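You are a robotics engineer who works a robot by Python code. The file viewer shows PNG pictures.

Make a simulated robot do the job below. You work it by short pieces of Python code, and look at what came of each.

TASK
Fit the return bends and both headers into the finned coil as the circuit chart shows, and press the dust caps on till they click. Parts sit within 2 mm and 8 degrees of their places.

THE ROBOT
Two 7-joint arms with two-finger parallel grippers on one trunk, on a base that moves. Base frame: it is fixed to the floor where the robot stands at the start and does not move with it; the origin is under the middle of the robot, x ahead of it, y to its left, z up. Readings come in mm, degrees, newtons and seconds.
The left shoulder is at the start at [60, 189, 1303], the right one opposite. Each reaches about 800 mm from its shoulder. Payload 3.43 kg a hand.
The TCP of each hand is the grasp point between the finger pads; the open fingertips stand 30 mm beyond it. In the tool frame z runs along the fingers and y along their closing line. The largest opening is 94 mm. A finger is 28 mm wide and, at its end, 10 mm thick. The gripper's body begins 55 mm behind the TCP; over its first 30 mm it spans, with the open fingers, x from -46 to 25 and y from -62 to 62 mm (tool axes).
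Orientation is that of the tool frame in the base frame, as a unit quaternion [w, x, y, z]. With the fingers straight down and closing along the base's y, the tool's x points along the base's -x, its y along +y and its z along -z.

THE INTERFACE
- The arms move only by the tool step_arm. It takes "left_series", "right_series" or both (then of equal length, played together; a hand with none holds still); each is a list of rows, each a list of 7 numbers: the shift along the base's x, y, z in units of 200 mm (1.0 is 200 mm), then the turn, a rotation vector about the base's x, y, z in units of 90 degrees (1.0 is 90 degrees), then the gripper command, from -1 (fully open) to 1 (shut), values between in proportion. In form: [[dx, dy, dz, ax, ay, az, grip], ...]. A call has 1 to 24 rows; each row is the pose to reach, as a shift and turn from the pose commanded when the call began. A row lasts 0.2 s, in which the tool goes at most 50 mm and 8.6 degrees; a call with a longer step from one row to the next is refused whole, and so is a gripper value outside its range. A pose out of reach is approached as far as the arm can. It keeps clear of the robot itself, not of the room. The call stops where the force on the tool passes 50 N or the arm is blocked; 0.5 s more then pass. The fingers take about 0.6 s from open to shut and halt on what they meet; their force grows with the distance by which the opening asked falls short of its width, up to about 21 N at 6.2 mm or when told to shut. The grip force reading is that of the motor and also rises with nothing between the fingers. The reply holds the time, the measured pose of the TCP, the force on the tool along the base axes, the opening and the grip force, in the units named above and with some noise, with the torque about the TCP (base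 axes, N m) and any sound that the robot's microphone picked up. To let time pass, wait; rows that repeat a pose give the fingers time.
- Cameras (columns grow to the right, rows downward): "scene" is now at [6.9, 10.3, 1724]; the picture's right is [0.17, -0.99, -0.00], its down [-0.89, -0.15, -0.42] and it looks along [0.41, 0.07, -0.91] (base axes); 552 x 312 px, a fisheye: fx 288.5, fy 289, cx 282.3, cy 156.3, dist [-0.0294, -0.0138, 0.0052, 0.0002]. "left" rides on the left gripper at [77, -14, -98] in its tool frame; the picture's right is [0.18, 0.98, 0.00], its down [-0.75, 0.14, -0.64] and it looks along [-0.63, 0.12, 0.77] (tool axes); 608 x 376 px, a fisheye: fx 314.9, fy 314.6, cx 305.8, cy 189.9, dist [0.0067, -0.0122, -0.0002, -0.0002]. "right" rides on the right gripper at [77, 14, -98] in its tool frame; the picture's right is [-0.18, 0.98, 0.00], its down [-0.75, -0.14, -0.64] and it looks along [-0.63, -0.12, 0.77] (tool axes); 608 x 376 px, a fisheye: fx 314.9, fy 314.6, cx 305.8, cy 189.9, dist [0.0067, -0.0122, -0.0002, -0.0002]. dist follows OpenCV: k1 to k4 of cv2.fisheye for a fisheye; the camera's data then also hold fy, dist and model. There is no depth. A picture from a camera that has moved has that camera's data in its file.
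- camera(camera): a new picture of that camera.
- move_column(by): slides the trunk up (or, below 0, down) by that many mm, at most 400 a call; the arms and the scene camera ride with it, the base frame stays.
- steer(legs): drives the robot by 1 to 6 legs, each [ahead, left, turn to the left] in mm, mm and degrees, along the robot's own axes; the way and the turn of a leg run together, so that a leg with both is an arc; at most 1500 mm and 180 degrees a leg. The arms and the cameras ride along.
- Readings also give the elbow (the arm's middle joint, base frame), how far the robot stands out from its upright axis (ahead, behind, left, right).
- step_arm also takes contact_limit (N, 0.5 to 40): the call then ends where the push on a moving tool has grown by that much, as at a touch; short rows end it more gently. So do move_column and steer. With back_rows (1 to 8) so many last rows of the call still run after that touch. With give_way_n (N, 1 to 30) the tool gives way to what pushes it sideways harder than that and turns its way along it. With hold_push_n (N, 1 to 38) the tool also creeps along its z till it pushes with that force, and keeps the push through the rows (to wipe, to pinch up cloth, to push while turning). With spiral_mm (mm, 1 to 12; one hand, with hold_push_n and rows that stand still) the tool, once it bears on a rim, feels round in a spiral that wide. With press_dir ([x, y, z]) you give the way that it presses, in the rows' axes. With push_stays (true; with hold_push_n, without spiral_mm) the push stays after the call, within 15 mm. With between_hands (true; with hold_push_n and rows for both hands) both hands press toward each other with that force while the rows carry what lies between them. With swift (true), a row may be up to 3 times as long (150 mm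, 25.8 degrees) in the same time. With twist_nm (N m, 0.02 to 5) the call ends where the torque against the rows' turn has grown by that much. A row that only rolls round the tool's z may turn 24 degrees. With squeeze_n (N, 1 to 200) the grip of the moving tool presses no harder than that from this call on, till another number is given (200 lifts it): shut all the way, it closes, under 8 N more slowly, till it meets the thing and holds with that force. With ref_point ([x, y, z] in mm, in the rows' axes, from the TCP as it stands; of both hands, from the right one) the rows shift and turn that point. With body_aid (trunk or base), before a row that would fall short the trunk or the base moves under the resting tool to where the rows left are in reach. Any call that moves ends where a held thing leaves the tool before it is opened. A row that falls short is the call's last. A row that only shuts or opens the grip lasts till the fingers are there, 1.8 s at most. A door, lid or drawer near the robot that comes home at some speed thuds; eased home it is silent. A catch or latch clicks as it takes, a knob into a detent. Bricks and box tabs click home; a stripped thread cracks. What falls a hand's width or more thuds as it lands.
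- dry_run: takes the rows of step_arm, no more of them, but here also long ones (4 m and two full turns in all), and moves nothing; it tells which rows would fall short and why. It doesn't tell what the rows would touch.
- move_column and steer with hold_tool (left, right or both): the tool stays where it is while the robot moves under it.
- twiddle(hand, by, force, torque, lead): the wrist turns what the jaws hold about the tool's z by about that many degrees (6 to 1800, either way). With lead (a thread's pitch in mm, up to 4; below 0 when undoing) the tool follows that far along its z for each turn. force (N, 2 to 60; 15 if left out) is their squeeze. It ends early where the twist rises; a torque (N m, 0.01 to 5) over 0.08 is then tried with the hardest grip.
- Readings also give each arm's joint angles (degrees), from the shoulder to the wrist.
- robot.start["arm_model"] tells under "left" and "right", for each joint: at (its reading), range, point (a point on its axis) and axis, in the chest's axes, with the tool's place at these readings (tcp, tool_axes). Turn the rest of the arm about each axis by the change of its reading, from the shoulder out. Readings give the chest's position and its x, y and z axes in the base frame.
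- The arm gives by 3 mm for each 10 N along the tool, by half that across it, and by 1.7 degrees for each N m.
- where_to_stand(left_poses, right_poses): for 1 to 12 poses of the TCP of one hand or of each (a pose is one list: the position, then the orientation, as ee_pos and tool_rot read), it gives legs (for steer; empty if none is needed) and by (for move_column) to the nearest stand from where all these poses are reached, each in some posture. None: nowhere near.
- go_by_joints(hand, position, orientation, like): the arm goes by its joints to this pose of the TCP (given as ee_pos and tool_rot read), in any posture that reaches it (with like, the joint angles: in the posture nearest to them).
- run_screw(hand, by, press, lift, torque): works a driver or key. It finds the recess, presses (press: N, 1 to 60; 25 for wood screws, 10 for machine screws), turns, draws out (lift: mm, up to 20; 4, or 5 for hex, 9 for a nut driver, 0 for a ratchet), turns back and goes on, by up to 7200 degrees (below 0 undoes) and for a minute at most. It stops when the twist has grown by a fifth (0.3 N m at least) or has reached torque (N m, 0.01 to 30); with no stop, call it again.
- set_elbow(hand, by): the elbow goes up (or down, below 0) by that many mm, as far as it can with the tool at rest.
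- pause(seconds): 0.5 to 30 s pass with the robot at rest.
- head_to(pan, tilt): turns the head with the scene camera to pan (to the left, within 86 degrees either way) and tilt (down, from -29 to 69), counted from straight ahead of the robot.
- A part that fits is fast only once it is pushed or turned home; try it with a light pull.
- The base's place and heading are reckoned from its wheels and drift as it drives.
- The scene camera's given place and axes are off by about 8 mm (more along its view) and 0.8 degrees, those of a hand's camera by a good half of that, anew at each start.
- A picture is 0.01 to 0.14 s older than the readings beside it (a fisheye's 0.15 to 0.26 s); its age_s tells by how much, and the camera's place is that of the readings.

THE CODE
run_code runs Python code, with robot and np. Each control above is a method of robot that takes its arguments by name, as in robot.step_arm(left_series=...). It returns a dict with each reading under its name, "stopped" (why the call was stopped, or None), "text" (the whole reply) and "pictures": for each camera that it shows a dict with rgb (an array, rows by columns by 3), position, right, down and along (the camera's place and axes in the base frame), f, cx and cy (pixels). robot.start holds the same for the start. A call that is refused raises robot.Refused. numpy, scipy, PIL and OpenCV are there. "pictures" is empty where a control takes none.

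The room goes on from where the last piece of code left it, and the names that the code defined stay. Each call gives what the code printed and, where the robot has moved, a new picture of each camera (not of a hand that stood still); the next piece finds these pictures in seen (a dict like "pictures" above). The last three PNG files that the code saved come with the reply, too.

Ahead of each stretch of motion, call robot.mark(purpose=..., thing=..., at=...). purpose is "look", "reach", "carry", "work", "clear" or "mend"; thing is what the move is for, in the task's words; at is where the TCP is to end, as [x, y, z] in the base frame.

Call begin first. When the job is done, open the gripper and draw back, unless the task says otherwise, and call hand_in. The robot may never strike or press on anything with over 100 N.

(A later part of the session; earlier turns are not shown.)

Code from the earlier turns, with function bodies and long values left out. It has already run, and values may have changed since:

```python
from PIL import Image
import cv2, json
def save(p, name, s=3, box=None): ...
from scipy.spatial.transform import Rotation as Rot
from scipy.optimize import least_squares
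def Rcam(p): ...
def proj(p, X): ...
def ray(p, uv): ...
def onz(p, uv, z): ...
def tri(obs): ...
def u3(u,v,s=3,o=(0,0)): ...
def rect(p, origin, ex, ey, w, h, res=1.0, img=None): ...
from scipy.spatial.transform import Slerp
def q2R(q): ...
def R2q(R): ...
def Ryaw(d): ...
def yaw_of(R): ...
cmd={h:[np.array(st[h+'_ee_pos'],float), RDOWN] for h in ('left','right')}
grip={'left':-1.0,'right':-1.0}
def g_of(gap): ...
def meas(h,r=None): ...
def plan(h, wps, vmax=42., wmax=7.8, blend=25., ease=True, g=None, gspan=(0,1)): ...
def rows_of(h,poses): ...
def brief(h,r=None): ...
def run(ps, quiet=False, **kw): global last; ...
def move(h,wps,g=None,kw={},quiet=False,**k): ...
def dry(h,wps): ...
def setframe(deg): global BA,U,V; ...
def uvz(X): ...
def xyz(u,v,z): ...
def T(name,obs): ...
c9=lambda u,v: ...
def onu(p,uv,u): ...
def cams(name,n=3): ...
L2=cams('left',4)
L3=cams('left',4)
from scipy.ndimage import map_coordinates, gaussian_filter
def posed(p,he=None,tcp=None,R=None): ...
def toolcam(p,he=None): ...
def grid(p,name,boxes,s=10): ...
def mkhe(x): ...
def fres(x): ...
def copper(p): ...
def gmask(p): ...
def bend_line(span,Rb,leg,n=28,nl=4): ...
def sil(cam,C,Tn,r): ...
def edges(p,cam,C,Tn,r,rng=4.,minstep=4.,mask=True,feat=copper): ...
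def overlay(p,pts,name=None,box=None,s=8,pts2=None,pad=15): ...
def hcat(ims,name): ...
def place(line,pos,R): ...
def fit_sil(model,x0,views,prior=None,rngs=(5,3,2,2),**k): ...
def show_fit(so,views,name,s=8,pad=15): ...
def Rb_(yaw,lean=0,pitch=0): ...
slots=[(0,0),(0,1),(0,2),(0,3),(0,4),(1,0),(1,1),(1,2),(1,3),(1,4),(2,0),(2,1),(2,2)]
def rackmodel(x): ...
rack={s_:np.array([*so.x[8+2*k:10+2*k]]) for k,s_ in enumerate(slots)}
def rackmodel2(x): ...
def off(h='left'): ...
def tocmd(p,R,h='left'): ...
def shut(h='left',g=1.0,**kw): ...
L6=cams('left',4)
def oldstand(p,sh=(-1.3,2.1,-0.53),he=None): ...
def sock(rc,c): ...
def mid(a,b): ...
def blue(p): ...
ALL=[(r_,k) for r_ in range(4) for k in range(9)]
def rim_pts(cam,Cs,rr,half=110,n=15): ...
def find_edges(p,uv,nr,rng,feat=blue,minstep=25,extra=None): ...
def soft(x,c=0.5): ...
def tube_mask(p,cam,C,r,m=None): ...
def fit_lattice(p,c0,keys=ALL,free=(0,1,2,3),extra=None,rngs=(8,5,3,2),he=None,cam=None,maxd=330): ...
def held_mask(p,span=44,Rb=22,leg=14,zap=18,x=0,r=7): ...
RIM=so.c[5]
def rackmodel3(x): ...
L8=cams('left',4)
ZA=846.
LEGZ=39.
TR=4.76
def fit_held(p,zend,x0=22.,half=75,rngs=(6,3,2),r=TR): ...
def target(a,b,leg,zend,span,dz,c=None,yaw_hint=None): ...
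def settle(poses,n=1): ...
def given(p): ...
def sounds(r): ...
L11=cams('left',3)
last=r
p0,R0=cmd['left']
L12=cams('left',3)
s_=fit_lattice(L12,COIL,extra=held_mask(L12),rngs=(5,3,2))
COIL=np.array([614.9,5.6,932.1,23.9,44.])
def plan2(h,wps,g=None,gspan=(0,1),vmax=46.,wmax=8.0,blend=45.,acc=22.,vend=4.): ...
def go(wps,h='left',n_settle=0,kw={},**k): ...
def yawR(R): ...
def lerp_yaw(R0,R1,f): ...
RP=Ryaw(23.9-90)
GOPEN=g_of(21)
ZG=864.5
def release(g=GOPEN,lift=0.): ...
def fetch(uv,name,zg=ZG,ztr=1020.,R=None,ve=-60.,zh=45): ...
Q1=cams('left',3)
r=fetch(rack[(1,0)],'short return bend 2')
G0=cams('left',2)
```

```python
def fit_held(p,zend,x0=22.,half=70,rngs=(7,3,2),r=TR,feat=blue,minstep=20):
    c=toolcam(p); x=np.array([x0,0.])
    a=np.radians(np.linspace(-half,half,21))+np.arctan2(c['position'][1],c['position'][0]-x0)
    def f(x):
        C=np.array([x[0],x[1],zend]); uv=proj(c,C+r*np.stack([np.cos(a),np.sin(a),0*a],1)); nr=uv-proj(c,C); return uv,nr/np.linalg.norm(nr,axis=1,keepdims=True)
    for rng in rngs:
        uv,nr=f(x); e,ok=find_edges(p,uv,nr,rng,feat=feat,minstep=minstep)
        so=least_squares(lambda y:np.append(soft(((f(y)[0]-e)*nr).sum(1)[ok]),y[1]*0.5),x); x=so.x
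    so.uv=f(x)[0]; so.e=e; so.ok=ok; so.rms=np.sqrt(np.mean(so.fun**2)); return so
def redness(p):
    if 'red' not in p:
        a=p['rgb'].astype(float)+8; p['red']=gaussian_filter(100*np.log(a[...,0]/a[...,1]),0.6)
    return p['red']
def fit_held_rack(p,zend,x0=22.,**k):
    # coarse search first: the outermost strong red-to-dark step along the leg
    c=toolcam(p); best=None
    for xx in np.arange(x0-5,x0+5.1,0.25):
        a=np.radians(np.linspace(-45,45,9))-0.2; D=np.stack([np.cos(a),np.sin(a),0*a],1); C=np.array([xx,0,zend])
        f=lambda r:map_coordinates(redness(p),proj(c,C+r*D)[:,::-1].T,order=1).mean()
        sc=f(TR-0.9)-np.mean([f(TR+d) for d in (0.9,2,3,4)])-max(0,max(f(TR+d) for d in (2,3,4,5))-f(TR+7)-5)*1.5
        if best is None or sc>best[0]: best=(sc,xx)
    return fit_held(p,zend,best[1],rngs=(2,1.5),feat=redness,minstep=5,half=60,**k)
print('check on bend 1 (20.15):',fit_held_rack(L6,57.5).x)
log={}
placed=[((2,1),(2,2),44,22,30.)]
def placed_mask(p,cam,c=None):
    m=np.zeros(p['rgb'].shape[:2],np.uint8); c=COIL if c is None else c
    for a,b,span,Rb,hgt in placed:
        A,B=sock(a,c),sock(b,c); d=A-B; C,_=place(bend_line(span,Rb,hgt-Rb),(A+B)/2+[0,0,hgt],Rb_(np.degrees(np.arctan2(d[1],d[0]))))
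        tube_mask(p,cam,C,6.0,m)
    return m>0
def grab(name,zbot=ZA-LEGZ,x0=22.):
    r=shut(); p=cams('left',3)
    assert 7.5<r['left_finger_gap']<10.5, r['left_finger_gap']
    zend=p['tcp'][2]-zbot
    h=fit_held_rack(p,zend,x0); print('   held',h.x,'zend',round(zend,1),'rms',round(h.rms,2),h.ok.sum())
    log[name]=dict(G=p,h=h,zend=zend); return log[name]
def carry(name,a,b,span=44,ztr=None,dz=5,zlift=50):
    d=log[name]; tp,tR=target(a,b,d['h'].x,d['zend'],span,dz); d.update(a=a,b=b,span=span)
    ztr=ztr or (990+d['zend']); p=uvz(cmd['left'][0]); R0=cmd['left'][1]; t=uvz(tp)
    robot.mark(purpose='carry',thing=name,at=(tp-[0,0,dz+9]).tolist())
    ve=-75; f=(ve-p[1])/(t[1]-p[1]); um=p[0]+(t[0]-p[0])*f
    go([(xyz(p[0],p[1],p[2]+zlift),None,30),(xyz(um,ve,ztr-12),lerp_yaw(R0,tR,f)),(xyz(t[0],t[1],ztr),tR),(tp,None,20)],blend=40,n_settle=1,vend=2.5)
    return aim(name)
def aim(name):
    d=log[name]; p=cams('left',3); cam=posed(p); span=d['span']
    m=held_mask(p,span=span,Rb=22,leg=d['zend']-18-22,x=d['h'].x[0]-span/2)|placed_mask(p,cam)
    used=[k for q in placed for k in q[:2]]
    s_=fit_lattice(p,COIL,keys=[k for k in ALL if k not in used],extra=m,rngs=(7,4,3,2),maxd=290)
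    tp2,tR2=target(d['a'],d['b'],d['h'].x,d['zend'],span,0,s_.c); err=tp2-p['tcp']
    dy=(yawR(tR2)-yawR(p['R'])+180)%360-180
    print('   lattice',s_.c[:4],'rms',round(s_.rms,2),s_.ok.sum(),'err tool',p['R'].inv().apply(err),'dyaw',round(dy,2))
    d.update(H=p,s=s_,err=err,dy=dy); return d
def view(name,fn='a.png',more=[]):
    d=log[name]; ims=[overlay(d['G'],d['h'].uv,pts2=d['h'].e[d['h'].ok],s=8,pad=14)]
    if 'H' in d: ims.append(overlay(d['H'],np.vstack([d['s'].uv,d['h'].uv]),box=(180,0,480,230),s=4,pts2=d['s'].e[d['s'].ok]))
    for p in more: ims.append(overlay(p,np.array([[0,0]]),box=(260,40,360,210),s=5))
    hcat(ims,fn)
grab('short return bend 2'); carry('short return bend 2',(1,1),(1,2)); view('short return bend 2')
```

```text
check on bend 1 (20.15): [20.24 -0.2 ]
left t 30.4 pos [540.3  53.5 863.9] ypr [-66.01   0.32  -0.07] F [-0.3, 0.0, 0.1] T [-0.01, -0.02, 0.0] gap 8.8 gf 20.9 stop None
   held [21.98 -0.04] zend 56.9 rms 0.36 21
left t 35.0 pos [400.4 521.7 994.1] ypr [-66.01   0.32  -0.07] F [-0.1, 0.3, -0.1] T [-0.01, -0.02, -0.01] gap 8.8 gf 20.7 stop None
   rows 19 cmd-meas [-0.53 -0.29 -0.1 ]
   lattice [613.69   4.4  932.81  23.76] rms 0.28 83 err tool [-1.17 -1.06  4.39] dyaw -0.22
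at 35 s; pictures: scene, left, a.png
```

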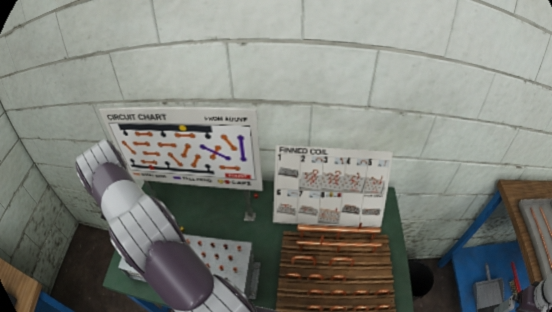

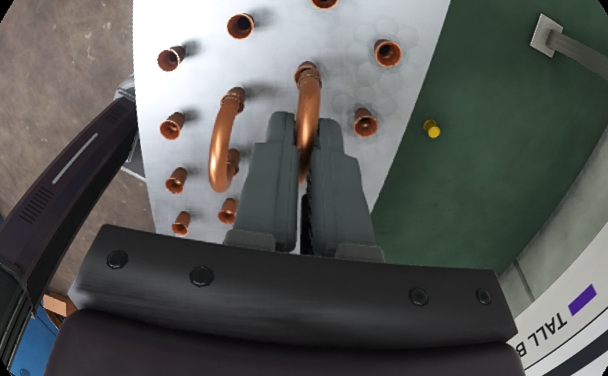

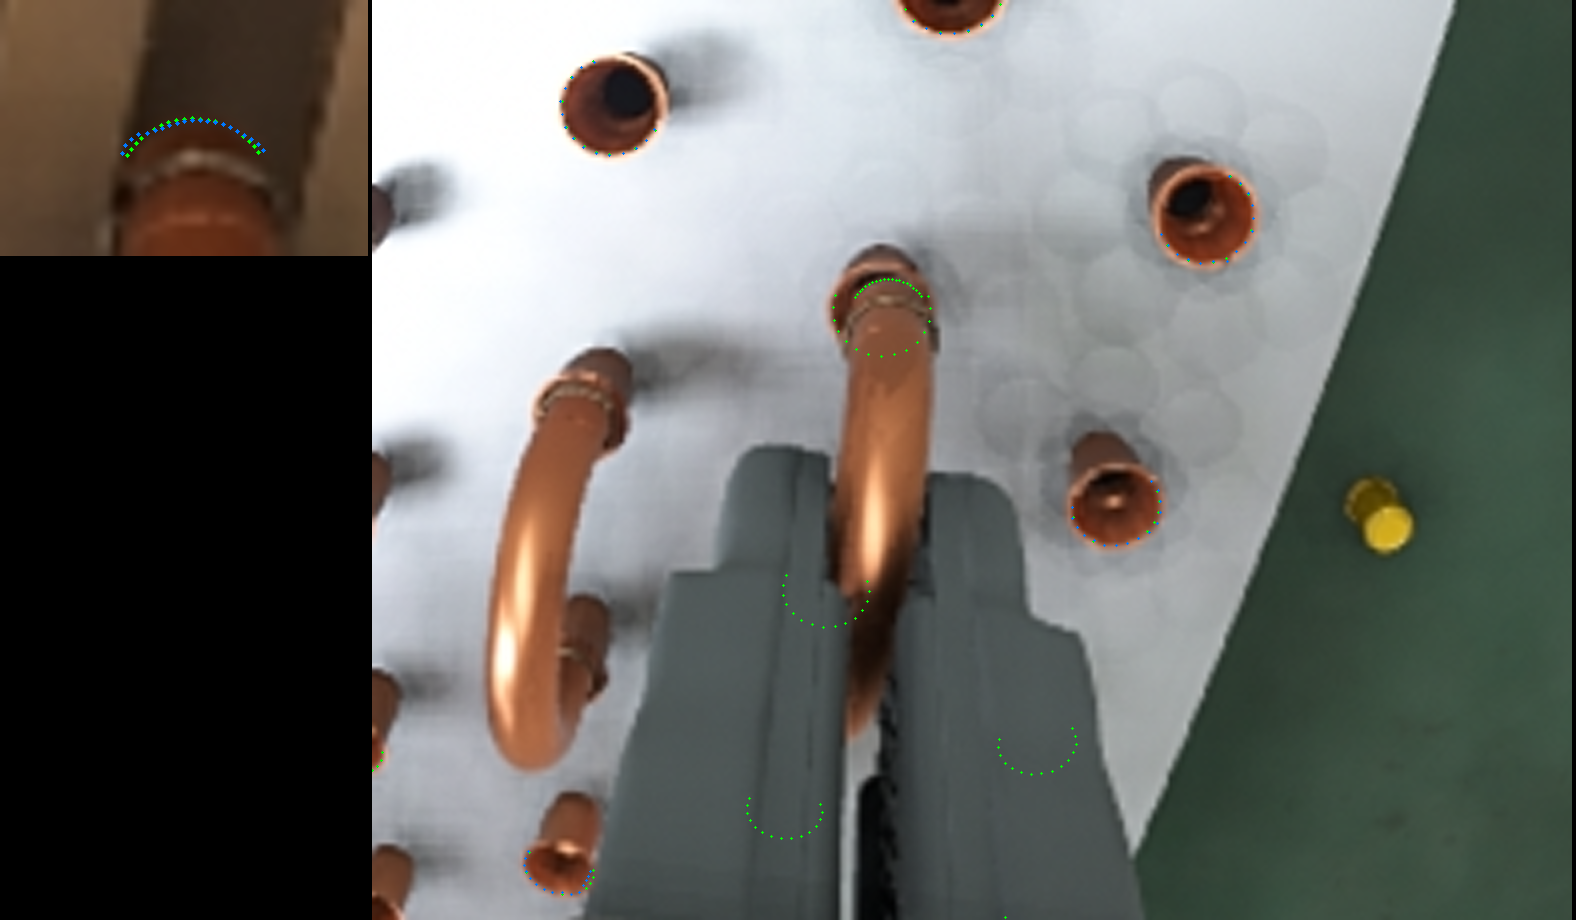

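```python
def seat(name,lim=7,depth=8.8):
    d=log[name]; err=d['err']; assert np.hypot(*err[:2])<5, err
    p0=cmd['left'][0]+[err[0],err[1],0]; Rc=Rot.from_euler('z',d['dy'],degrees=True)*cmd['left'][1]
    D=-err[2]+depth; g=grip['left']
    robot.mark(purpose='work',thing=name,at=(p0-[0,0,D]).tolist())
    zs=[-0.8]+list(-np.arange(3.5,D+5.5,4.0))
    z0=meas('left')[0][2]
    r=run({'left':[(p0+[0,0,dz],Rc,g) for dz in zs]},contact_limit=lim)
    z=meas('left')[0][2]
    if r['stopped']: cmd['left']=[np.array([p0[0],p0[1],z]),Rc]
    ins=z0+err[2]-z; print('   inserted',round(ins,1),'mm; stop:',bool(r['stopped'])); d['ins']=ins; d['seat_r']=r
    d['ok']=bool(r['stopped']) and ins>depth-1.6
    return d['ok']
def letgo(name,Rb=22,hgt=30.):
    d=log[name]; robot.mark(purpose='clear',thing=name,at=(cmd['left'][0]+[0,0,45]).tolist())
    release(); d['Q']=cams('left',2); placed.append((d['a'],d['b'],d['span'],Rb,hgt))
n='short return bend 2'
if seat(n):
    letgo(n); view(n,more=[log[n]['Q']])
```

```text
left t 36.5 pos [400.1 521.1 979.4] ypr [-65.92   0.41  -0.01] F [-0.1, 1.2, 0.1] T [0.09, -0.01, 0.01] gap 8.8 gf 20.7 stop None
   inserted 10.3 mm; stop: False
at 37 s; pictures: scene, left
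```

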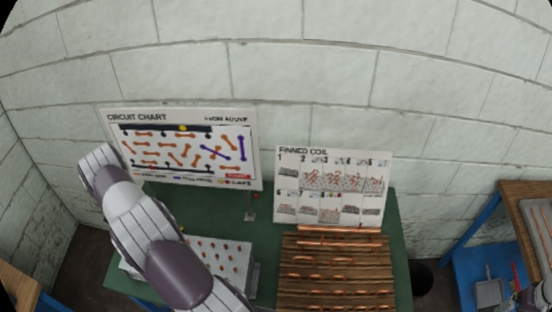

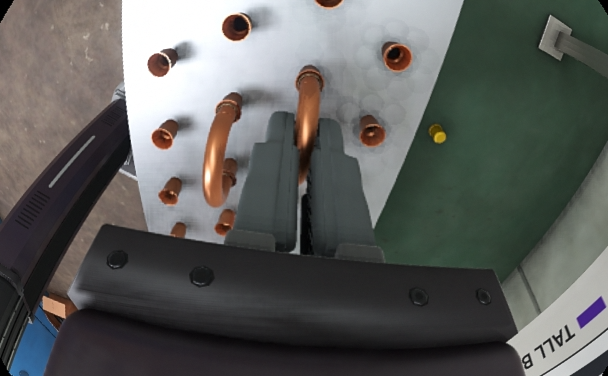

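```python
p0,R0=cmd['left']
r=run({'left':[(p0+[0,0,dz],R0,1.0) for dz in (-3,-6)]},contact_limit=7)
z=meas('left')[0][2]
if r['stopped']: cmd['left']=[np.array([p0[0],p0[1],z]),R0]
p=cams('left',3); d=log[n]
s_=fit_lattice(p,COIL,keys=[k for k in ALL if k not in ((2,1),(2,2),(1,1),(1,2))],extra=held_mask(p)|placed_mask(p,posed(p)),rngs=(5,3,2),maxd=290); print(s_.c,s_.rms,'mouth in tool',p['R'].inv().apply(sock((1,1),s_.c)-p['tcp']))
hcat([overlay(q,np.array([[0,0]]),box=(270,50,350,190),s=8) for q in (L11,p)],'a.png')
```

```text
left t 37.5 pos [400.1 521.2 979.3] ypr [-66.01   0.38  -0.16] F [-0.6, 1.8, -0.2] T [0.11, -0.02, -0.02] gap 8.8 gf 20.6 stop stopped in row 2 (left hand): the force on the tool changed by as much as was asked; the commanded pose now lies on the row's line, as far along as the tool got
[614.36   6.27 932.49  23.84  44.     6.35] 0.2724184425184084 mouth in tool [22.96 -0.01 46.81]
at 38 s; pictures: scene, a.png
```

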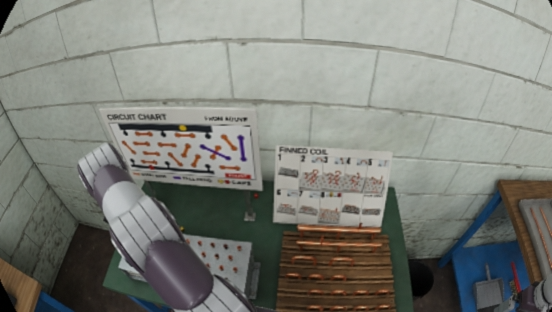

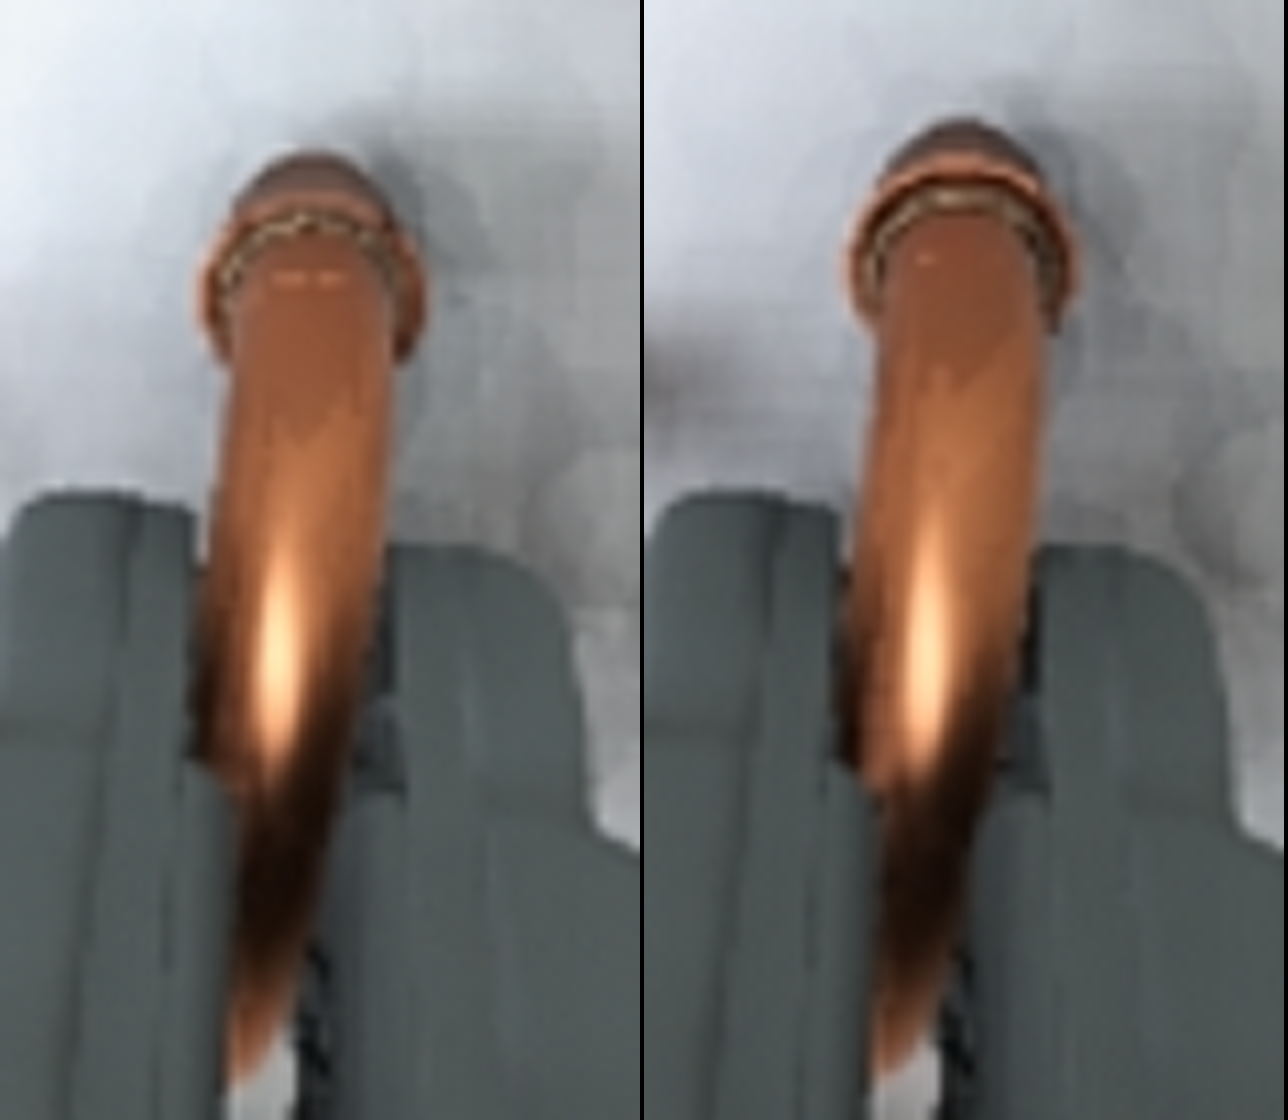

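```python
def seat(name,lim=7,depth=10.):
    d=log[name]; err=d['err']; assert np.hypot(*err[:2])<5, err
    p0=cmd['left'][0]+[err[0],err[1],0]; Rc=Rot.from_euler('z',d['dy'],degrees=True)*cmd['left'][1]
    D=-err[2]+depth; g=grip['left']
    robot.mark(purpose='work',thing=name,at=(p0-[0,0,D]).tolist())
    zs=[-0.8]+list(-np.linspace(3.5,D+7.5,6))
    z0=meas('left')[0][2]
    r=run({'left':[(p0+[0,0,dz],Rc,g) for dz in zs]},contact_limit=lim)
    z=meas('left')[0][2]
    if r['stopped']: cmd['left']=[np.array([p0[0],p0[1],z]),Rc]
    ins=z0+err[2]-z; print('   inserted',round(ins,1),'mm; ends at z',round(z-d['zend'],1),'stop:',bool(r['stopped'])); d['ins']=ins; d['seat_r']=r
    d['ok']=bool(r['stopped']) and ins>depth-2.0
    return d['ok']
taken=[(0,0),(1,0)]
def update_rack(pics,show=None):
    line=bend_line(44,22,1,n=24,nl=2); ims=[]
    for k in slots:
        if k in taken: continue
        vs=[p for p in pics if np.linalg.norm(xyz(*rack[k],ZA)-p['position'])<420]
        if not vs: continue
        x0=np.array([*rack[k],0.])
        mod=lambda x:[(i,posed(p),*place(line,xyz(x[0],x[1],ZA),Rb_(23.9+90,x[2])),4.6) for i,p in enumerate(vs)]
        try: s_=fit_sil(mod,x0,vs,prior=lambda x:(x-x0)/[3,3,1.5],rngs=(6,4,2,2))
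        except Exception as e: continue
        good=s_.n>=14 and s_.sd[1]<1.2 and s_.rms<0.45
        if s_.n>=8: print('   rack',k,s_.x,'sd',s_.sd[:2],'n',s_.n,'rms',round(s_.rms,2),'*' if good else '')
        if good: rack[k]=s_.x[:2].copy()
letgo(n)
update_rack([L2,L3,L6,log[n]['G']])
def cycle(i,slot,a,b):
    n=f'short return bend {i}'
    fetch(rack[slot],n); assert not last['stopped']; taken.append(slot)
    d=grab(n); assert abs(d['h'].x[0]-22)<5 and d['h'].ok.sum()>10
    carry(n,a,b); assert d['s'].rms<0.5 and d['s'].ok.sum()>30
    ok=seat(n)
    if ok: letgo(n)
    view(n,f'v{i%3}.png',more=[d['Q']] if ok else [cams('left',2)])
    return ok
cycle(3,(2,0),(0,1),(0,2))
```

```text
left t 38.1 pos [400.6 519.9 980.3] ypr [-65.92   0.25   0.03] F [-0.2, -0.1, 0.2] T [0.02, 0.0, -0.01] gap 21.1 gf 0.1 stop None
   rack (0, 1) [ 460.19 -244.92   -0.92] sd [0.09 0.38] n 74 rms 0.36 *
   rack (0, 2) [ 459.45 -318.43   -1.44] sd [0.12 0.55] n 91 rms 0.57 
   rack (0, 3) [ 459.2  -392.87   -1.92] sd [0.14 0.69] n 79 rms 0.61 
   rack (1, 1) [ 514.83 -245.11   -0.85] sd [0.14 0.5 ] n 53 rms 0.51 
   rack (1, 2) [ 514.46 -319.94   -0.14] sd [0.12 0.66] n 77 rms 0.45 
   rack (1, 3) [ 513.99 -390.29    1.23] sd [0.14 1.12] n 79 rms 0.52 
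   rack (1, 4) [ 513.33 -470.7    -0.73] sd [0.18 2.58] n 52 rms 0.44 
   rack (2, 0) [ 572.19 -170.39    4.95] sd [0.11 0.11] n 121 rms 0.64 
   rack (2, 1) [ 570.77 -246.47    1.17] sd [0.23 0.66] n 26 rms 0.19 *
   rack (2, 2) [ 569.46 -320.07   -0.24] sd [0.19 0.42] n 28 rms 0.38 *
left t 42.0 pos [591.4  74.8 863.9] ypr [-65.92   0.16  -0.03] F [0.4, -0.6, -0.8] T [0.03, -0.02, 0.05] gap 21.1 gf 0.0 stop None
   rows 17 cmd-meas [0.   1.66 0.6 ]
left t 43.2 pos [591.6  77.3 863.7] ypr [-66.01   0.16  -0.03] F [-1.1, -2.6, 1.5] T [-0.05, 0.04, 0.01] gap 8.8 gf 21.0 stop None
   held [22.84 -0.47] zend 56.7 rms 0.23 20
left t 47.5 pos [446.1 517.7 991.8] ypr [-65.92   0.16  -0.03] F [-0.4, 0.1, -0.1] T [0.0, 0.01, 0.01] gap 8.8 gf 20.9 stop None
   rows 18 cmd-meas [-1.74 -1.58  2.  ]
   lattice [613.52   4.84 931.39  23.89] rms 0.27 75 err tool [-1.49 -3.58  3.71] dyaw -0.19
left t 49.0 pos [442.1 514.2 986.6] ypr [-65.92   0.16  -0.03] F [0.8, -0.3, -0.1] T [0.02, 0.0, 0.0] gap 8.8 gf 21.0 stop stopped in row 5 (left hand): the force on the tool changed by as much as was asked; the commanded pose now lies on the row's line, as far along as the tool got
   inserted 1.5 mm; ends at z 929.9 stop: True
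at 49 s; pictures: scene, left
```

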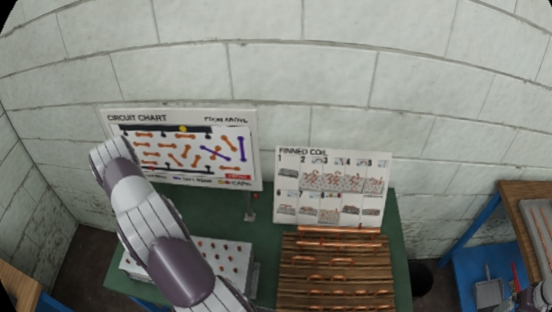

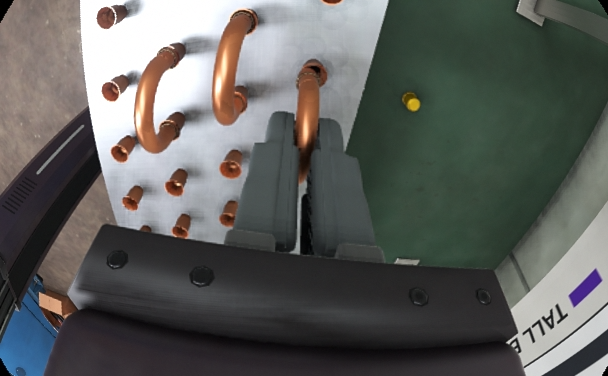

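```python
n='short return bend 3'; d=log[n]; H0=d['H']
aim(n); view(n,more=[H0,d['H']]); print(cmd['left'][0],meas('left')[0],d['err'])
```

```text
lattice [613.99   6.1  931.06  23.91] rms 0.33 60 err tool [ 1.33  1.87 -1.17] dyaw -0.17
[441.69 513.3  986.6 ] [442.1 514.2 986.6] [1.17 1.98 1.16]
at 49 s; pictures: none, as the robot has not moved
```

```python
view(n,'a.png',more=[H0,d['H']])
```

```text
at 49 s; pictures: none, as the robot has not moved
```

```python
def hcat(ims,name):
    H=max(i.shape[0] for i in ims)
    a=np.hstack([np.pad(i,((0,H-i.shape[0]),(0,4),(0,0))) for i in ims])
    if max(a.shape[:2])>1900: f=1900/max(a.shape[:2]); a=cv2.resize(a,None,fx=f,fy=f,interpolation=cv2.INTER_AREA)
    Image.fromarray(a).save(name)
hcat([overlay(q,d['h'].uv,box=(280,45,340,125),s=10) for q in (d['G'],H0,d['H'])],'a.png')
```

```text
at 49 s; pictures: a.png
```

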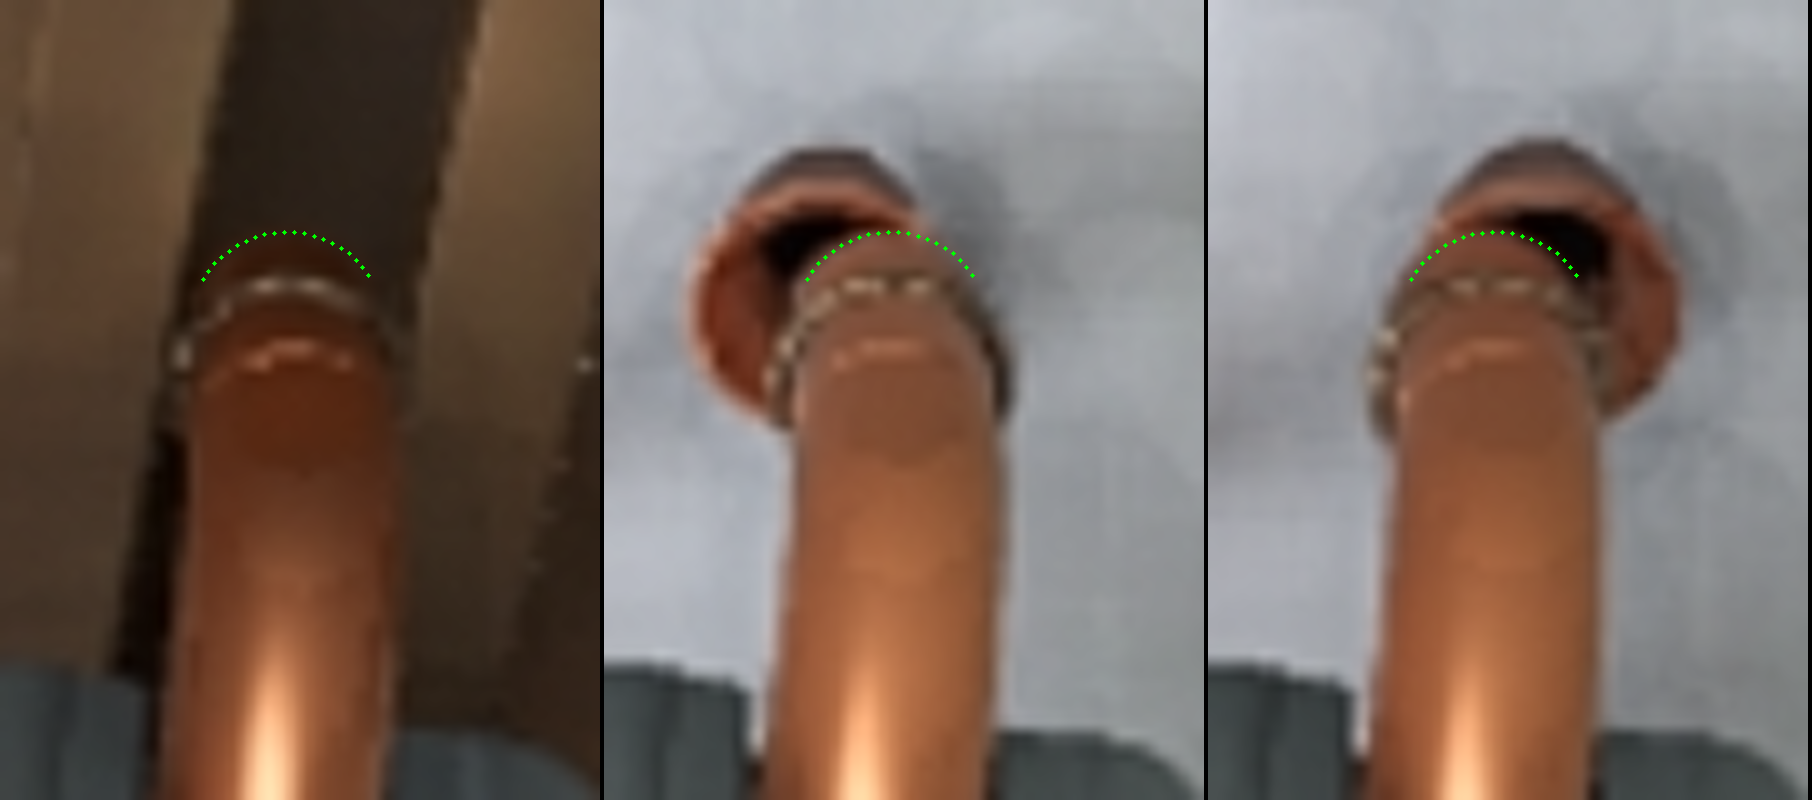

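```python
def seat(name,lim=7,depth=10.,wn=0.5,first=None):
    d=log[name]; err=d['err']; assert np.hypot(*err[:2])<5, err
    pm=d['H']['tcp']; vis=pm+err; nom,Rn=target(d['a'],d['b'],d['h'].x,d['zend'],d['span'],0)
    tg=(1-wn)*vis+wn*nom; Rc=Rot.from_euler('z',0.5*d['dy'],degrees=True)*cmd['left'][1]
    print('   vision-nominal',vis-nom)
    g=grip['left']; zm=vis[2]
    robot.mark(purpose='work',thing=name,at=[tg[0],tg[1],zm-depth])
    zs=[first if first is not None else min(max(pm[2]-zm-1,2),4),1.5]+list(np.linspace(-2,-depth-8,5))
    r=run({'left':[(np.array([tg[0],tg[1],zm+dz]),Rc,g) for dz in zs]},contact_limit=lim)
    pe=meas('left')[0]; z=pe[2]
    if r['stopped']: cmd['left']=[np.array([tg[0],tg[1],z]),Rc]
    ins=zm-z; print('   inserted',round(ins,1),'mm; ends at z',round(z-d['zend'],1),'stop:',bool(r['stopped']),'seated-nominal',(pe-nom)[:2]); d['ins']=ins; d['seat_r']=r
    d['ok']=bool(r['stopped']) and ins>depth-2.2
    return d['ok']
ok=seat(n,first=1.5)
if ok: letgo(n)
view(n,more=[d['Q']] if ok else [cams('left',2)])
```

```text
vision-nominal [-1.09  0.06 -1.04]
left t 51.1 pos [445.1 515.3 977.3] ypr [-66.01   0.16  -0.03] F [-1.5, -0.7, 1.6] T [0.02, 0.05, 0.0] gap 8.8 gf 20.9 stop stopped in row 7 (left hand): the force on the tool changed by as much as was asked; the commanded pose now lies on the row's line, as far along as the tool got
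   inserted 10.5 mm; ends at z 920.6 stop: True seated-nominal [ 0.74 -0.82]
left t 51.7 pos [445.  515.4 976.4] ypr [-66.01   0.16  -0.03] F [1.2, 0.9, 0.1] T [0.02, 0.02, -0.03] gap 21.1 gf 0.1 stop None
at 52 s; pictures: scene, left, a.png
```

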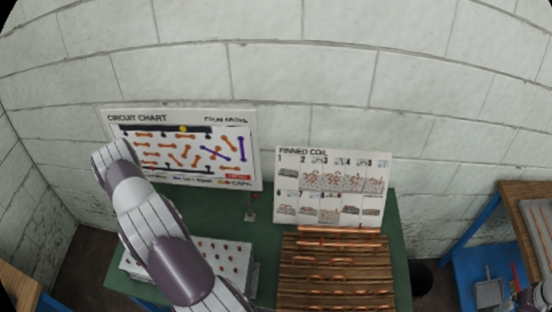

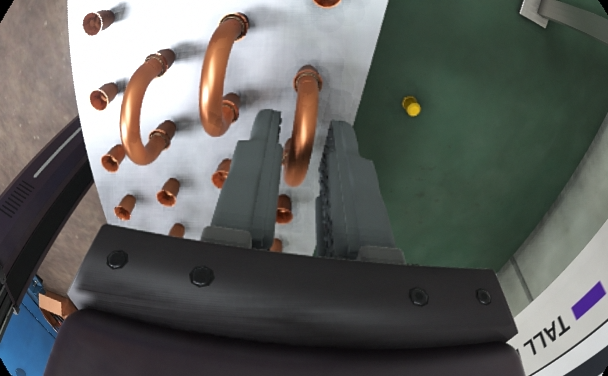

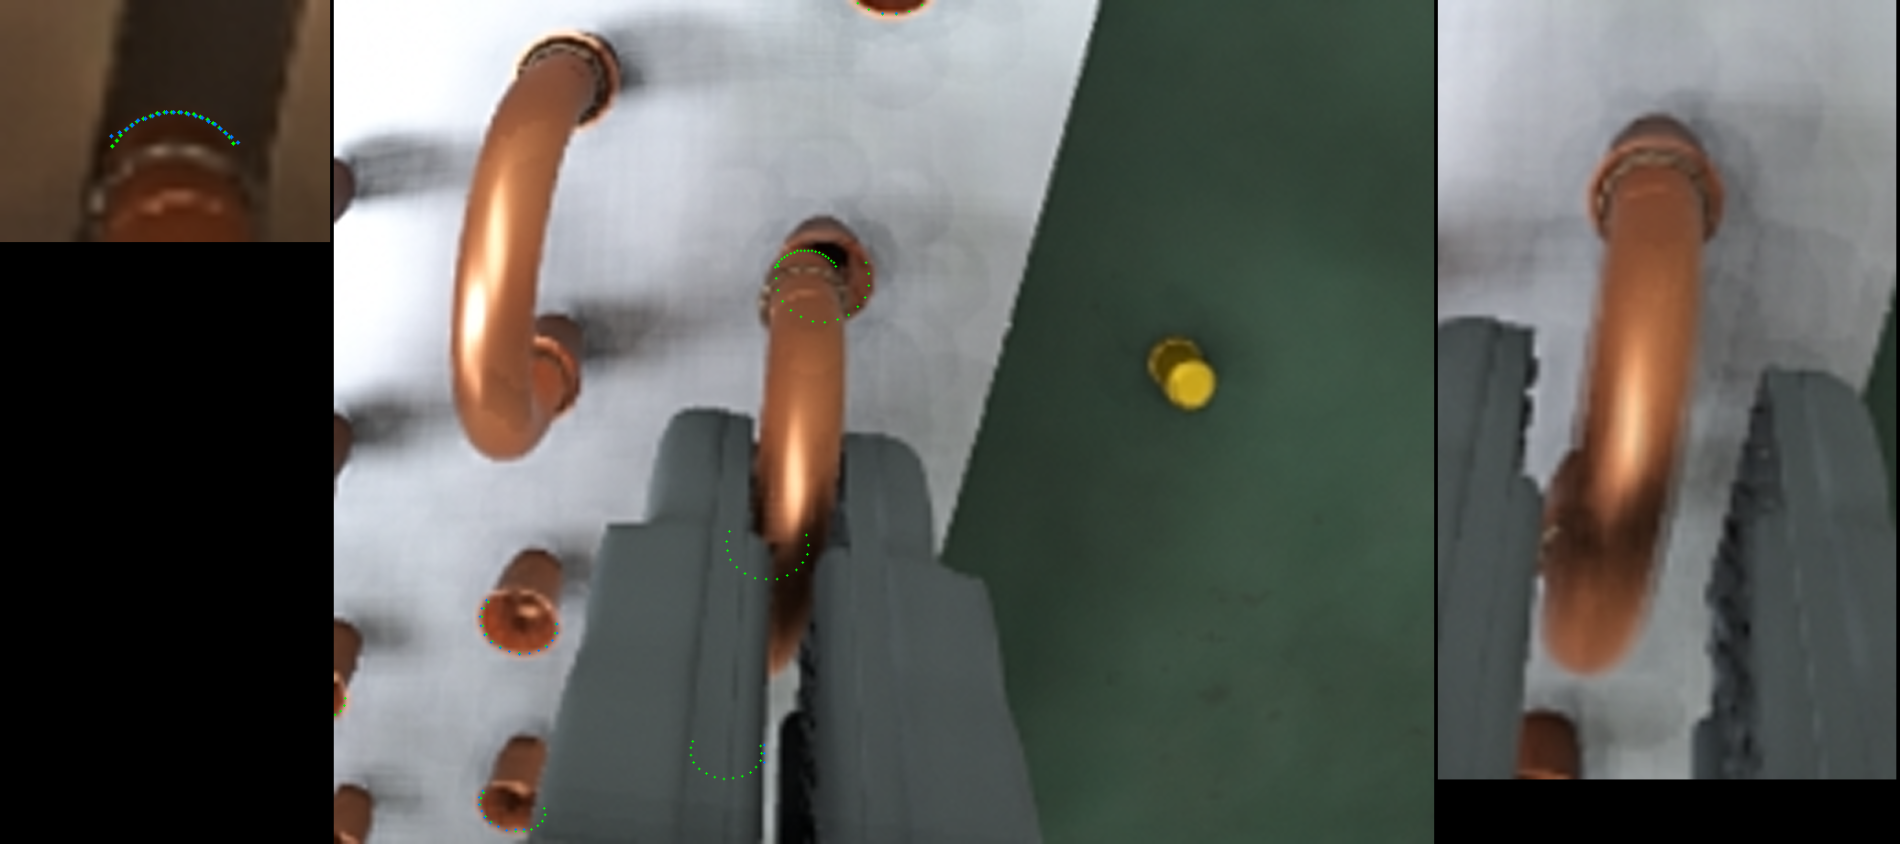

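```python
def fit_lattice(p,c0,keys=ALL,free=(0,1,2,3),extra=None,rngs=(8,5,3,2),he=None,cam=None,maxd=330,sz=1.0,sa=0.25):
    cam=cam or posed(p,he); x=np.array([*c0,RIM],float); free=list(free)
    keys=[k for k in keys if np.linalg.norm(sock(k,x)-cam['position'])<maxd]
    for rng in rngs:
        f=lambda x:rim_pts(cam,np.array([sock(k,x) for k in keys]),x[5])
        uv,nr=f(x); e,ok=find_edges(p,uv,nr,rng,extra=extra)
        def res(y):
            xx=x.copy(); xx[free]=y; return np.append(soft(((f(xx)[0]-e)*nr).sum(1)[ok]),[(xx[2]-c0[2])/sz,(xx[3]-c0[3])/sa])
        so=least_squares(res,x[free]); x[free]=so.x
    so.c=x; so.e=e; so.ok=ok; so.nr=nr; so.uv=f(x)[0]; so.keys=keys; so.rms=np.sqrt(np.mean(so.fun[:-2]**2))
    return so
n='short return bend 4'
fetch(rack[(0,1)],n); taken.append((0,1))
d=grab(n); assert abs(d['h'].x[0]-22)<5 and d['h'].ok.sum()>10
carry(n,(2,0),(1,0)); view(n)
```

```text
left t 57.1 pos [520.4 -36.6 865.2] ypr [-65.92   0.25   0.03] F [-0.4, -0.3, -0.9] T [0.02, -0.01, 0.01] gap 21.1 gf 0.1 stop None
   rows 18 cmd-meas [-0.38  0.03 -0.7 ]
left t 57.6 pos [520.8 -36.5 865.5] ypr [-65.92   0.25   0.03] F [0.7, -0.2, -0.6] T [0.0, 0.0, -0.03] gap 8.8 gf 21.7 stop None
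   held [20.71 -0.45] zend 58.5 rms 0.31 20
left t 62.9 pos [360.1 563.5 995.2] ypr [54.   -0.16 -0.31] F [0.4, -0.1, -1.0] T [0.02, -0.01, 0.01] gap 8.8 gf 21.6 stop None
   rows 22 cmd-meas [-1.08 -0.35  0.4 ]
   lattice [612.69   3.78 931.92  23.84] rms 0.32 76 err tool [3.36 0.09 4.78] dyaw -0.16
at 63 s; pictures: scene, left, a.png
```

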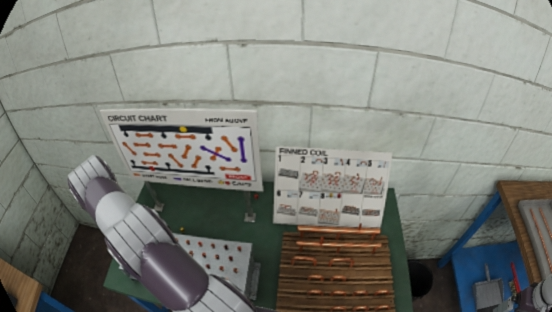

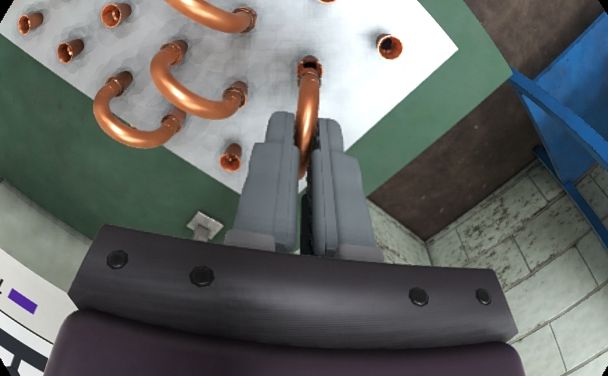

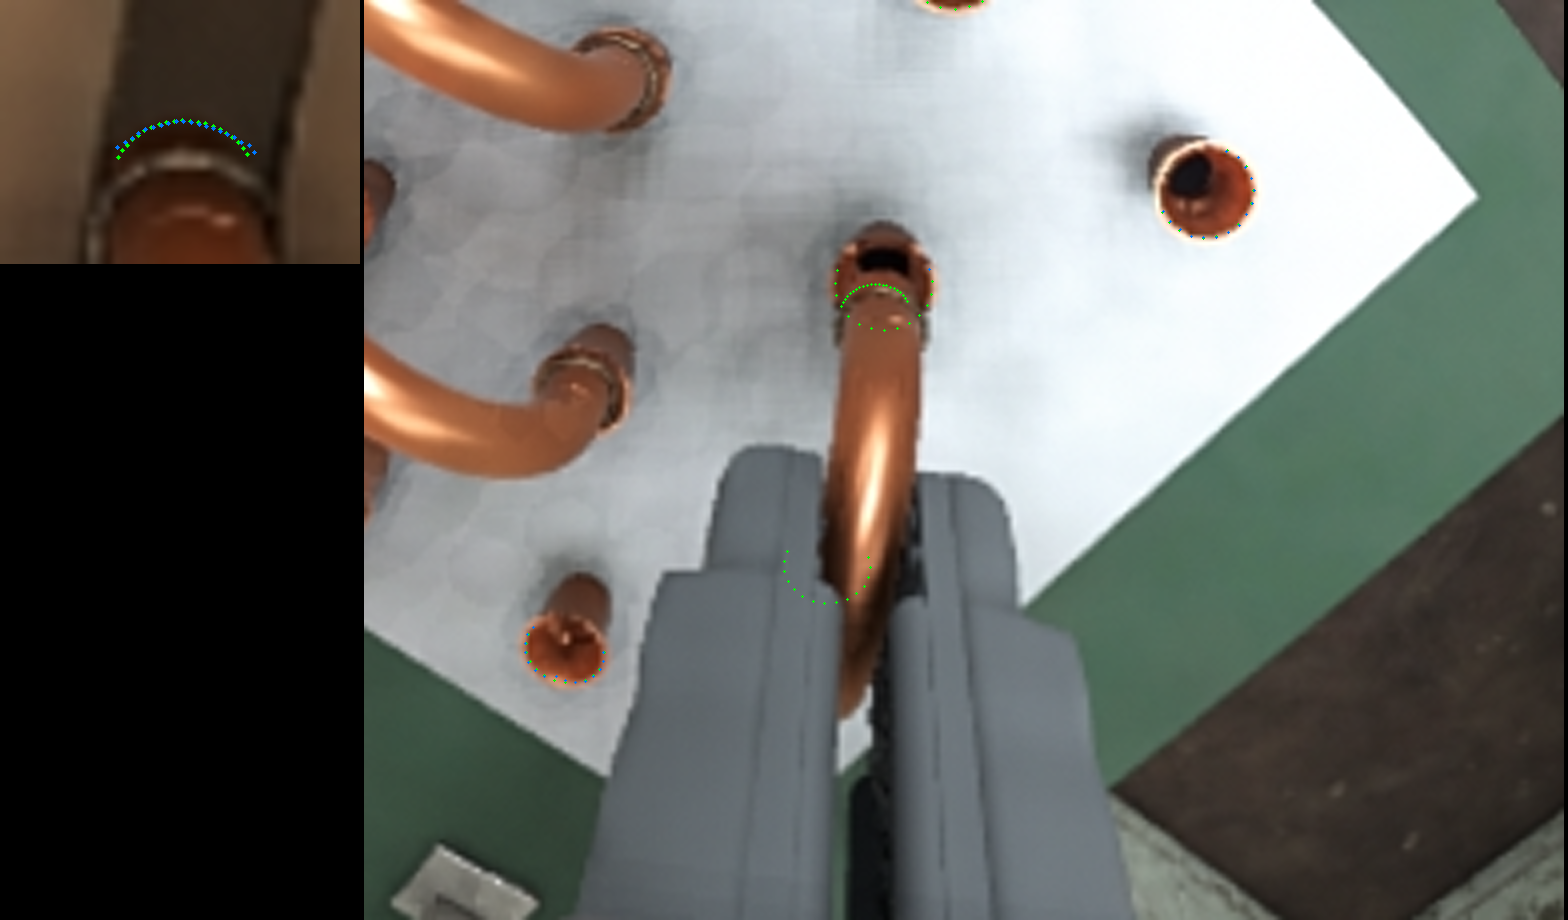

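```python
hcat([overlay(q,d['h'].uv,box=(280,45,340,200),s=8) for q in (d['G'],d['H'],log['short return bend 2']['H'])],'a.png')
```

```text
at 63 s; pictures: a.png
```

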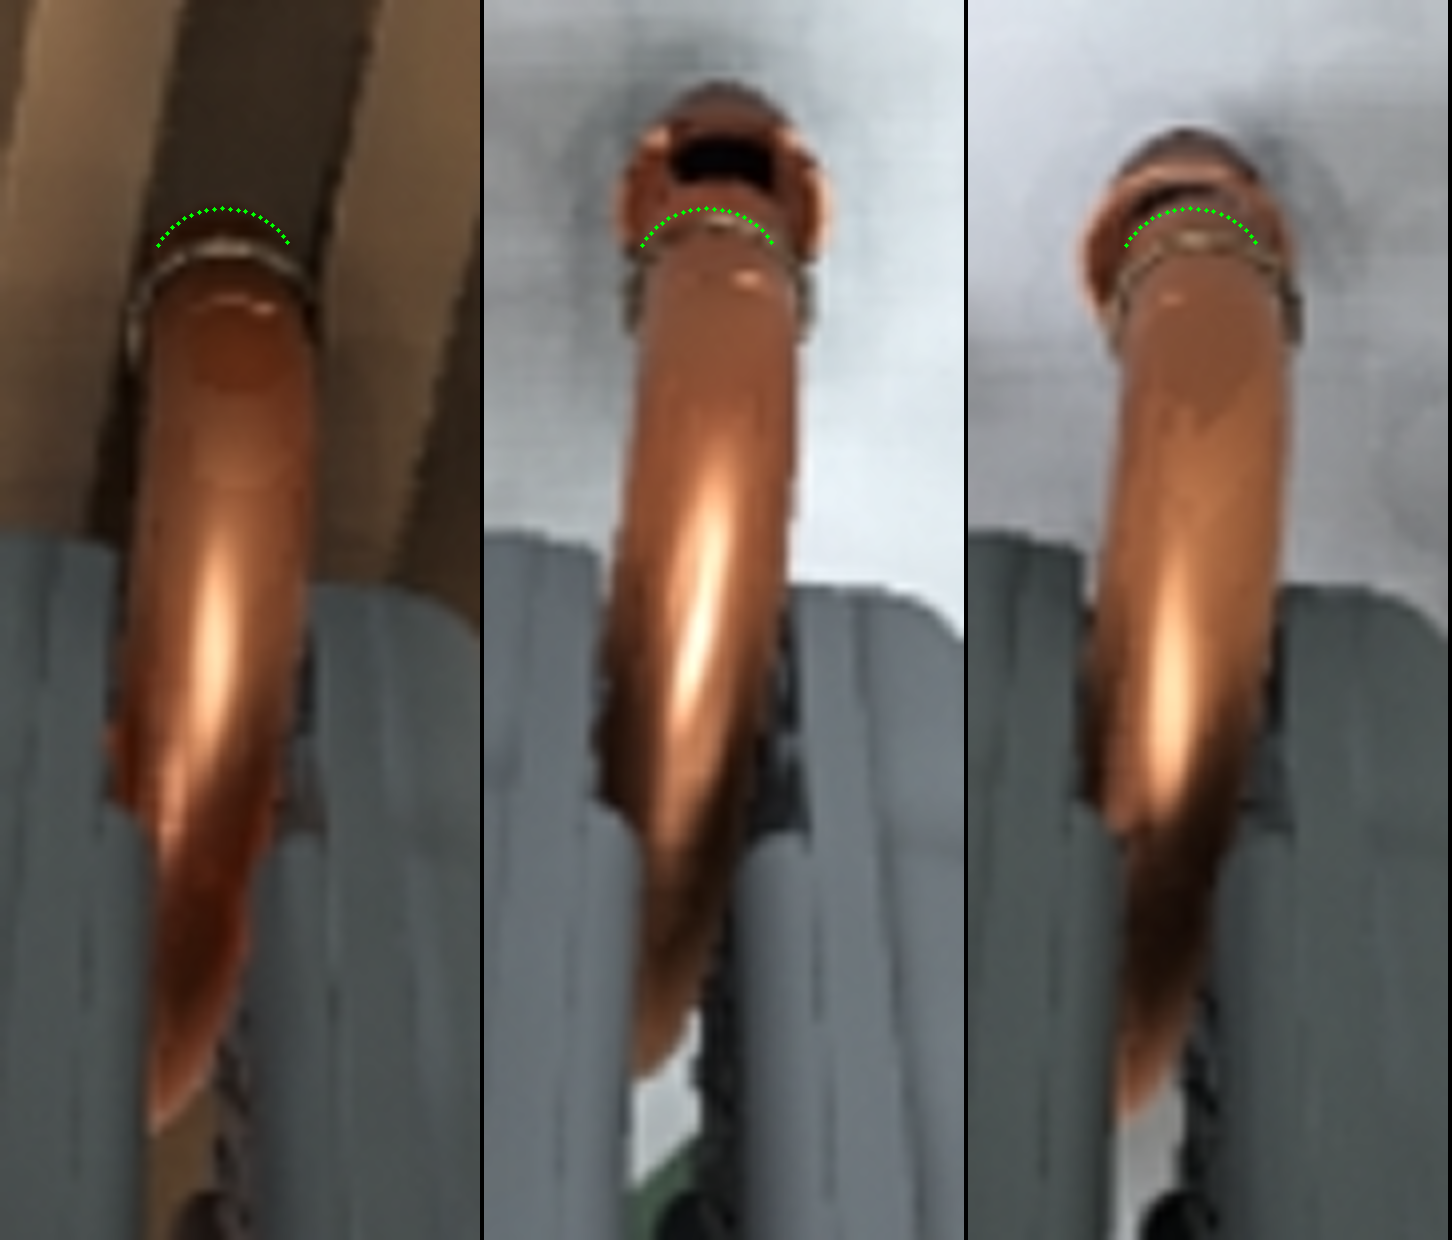

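```python
def held_pts(p,x,zend,y=0.,span=44,Rb=22,hgt=39.,pitch=0.):
    C,Tn=bend_line(span,Rb,hgt-Rb,n=60); Rp=Rot.from_euler('y',pitch,degrees=True)
    C=Rp.apply(C*[1,1,-1])+[x-span/2,y,zend-hgt]; Tn=Rp.apply(Tn*[1,1,-1]); c=toolcam(p)
    uv,nr,cc,rad,nn=sil(c,C,Tn,TR); D=np.linalg.norm(uv[:,None]-cc[None,:len(C)],axis=2)-rad[None,:len(C)]
    a=np.radians(np.linspace(-120,120,25))-0.2; D3=np.stack([np.cos(a),np.sin(a),0*a],1)
    ring=proj(c,np.array([x,y,zend-10])+5.4*D3); end=proj(c,np.array([x,y,zend])+TR*D3[6:-6])
    return uv[D.min(1)>-0.15],np.vstack([ring,end])
ims=[]
for q,x,ze,y in ((L8,20.15,57.5,0),(d['G'],20.7,58.5,-0.3),(d['H'],22.3,58.5,0),(d['H'],20.7,63.3,0)):
    A,B=held_pts(q,x,ze,y); ims.append(overlay(q,A,pts2=B,box=(285,55,330,190),s=10))
hcat(ims,'a.png')
```

```text
at 63 s; pictures: a.png
```

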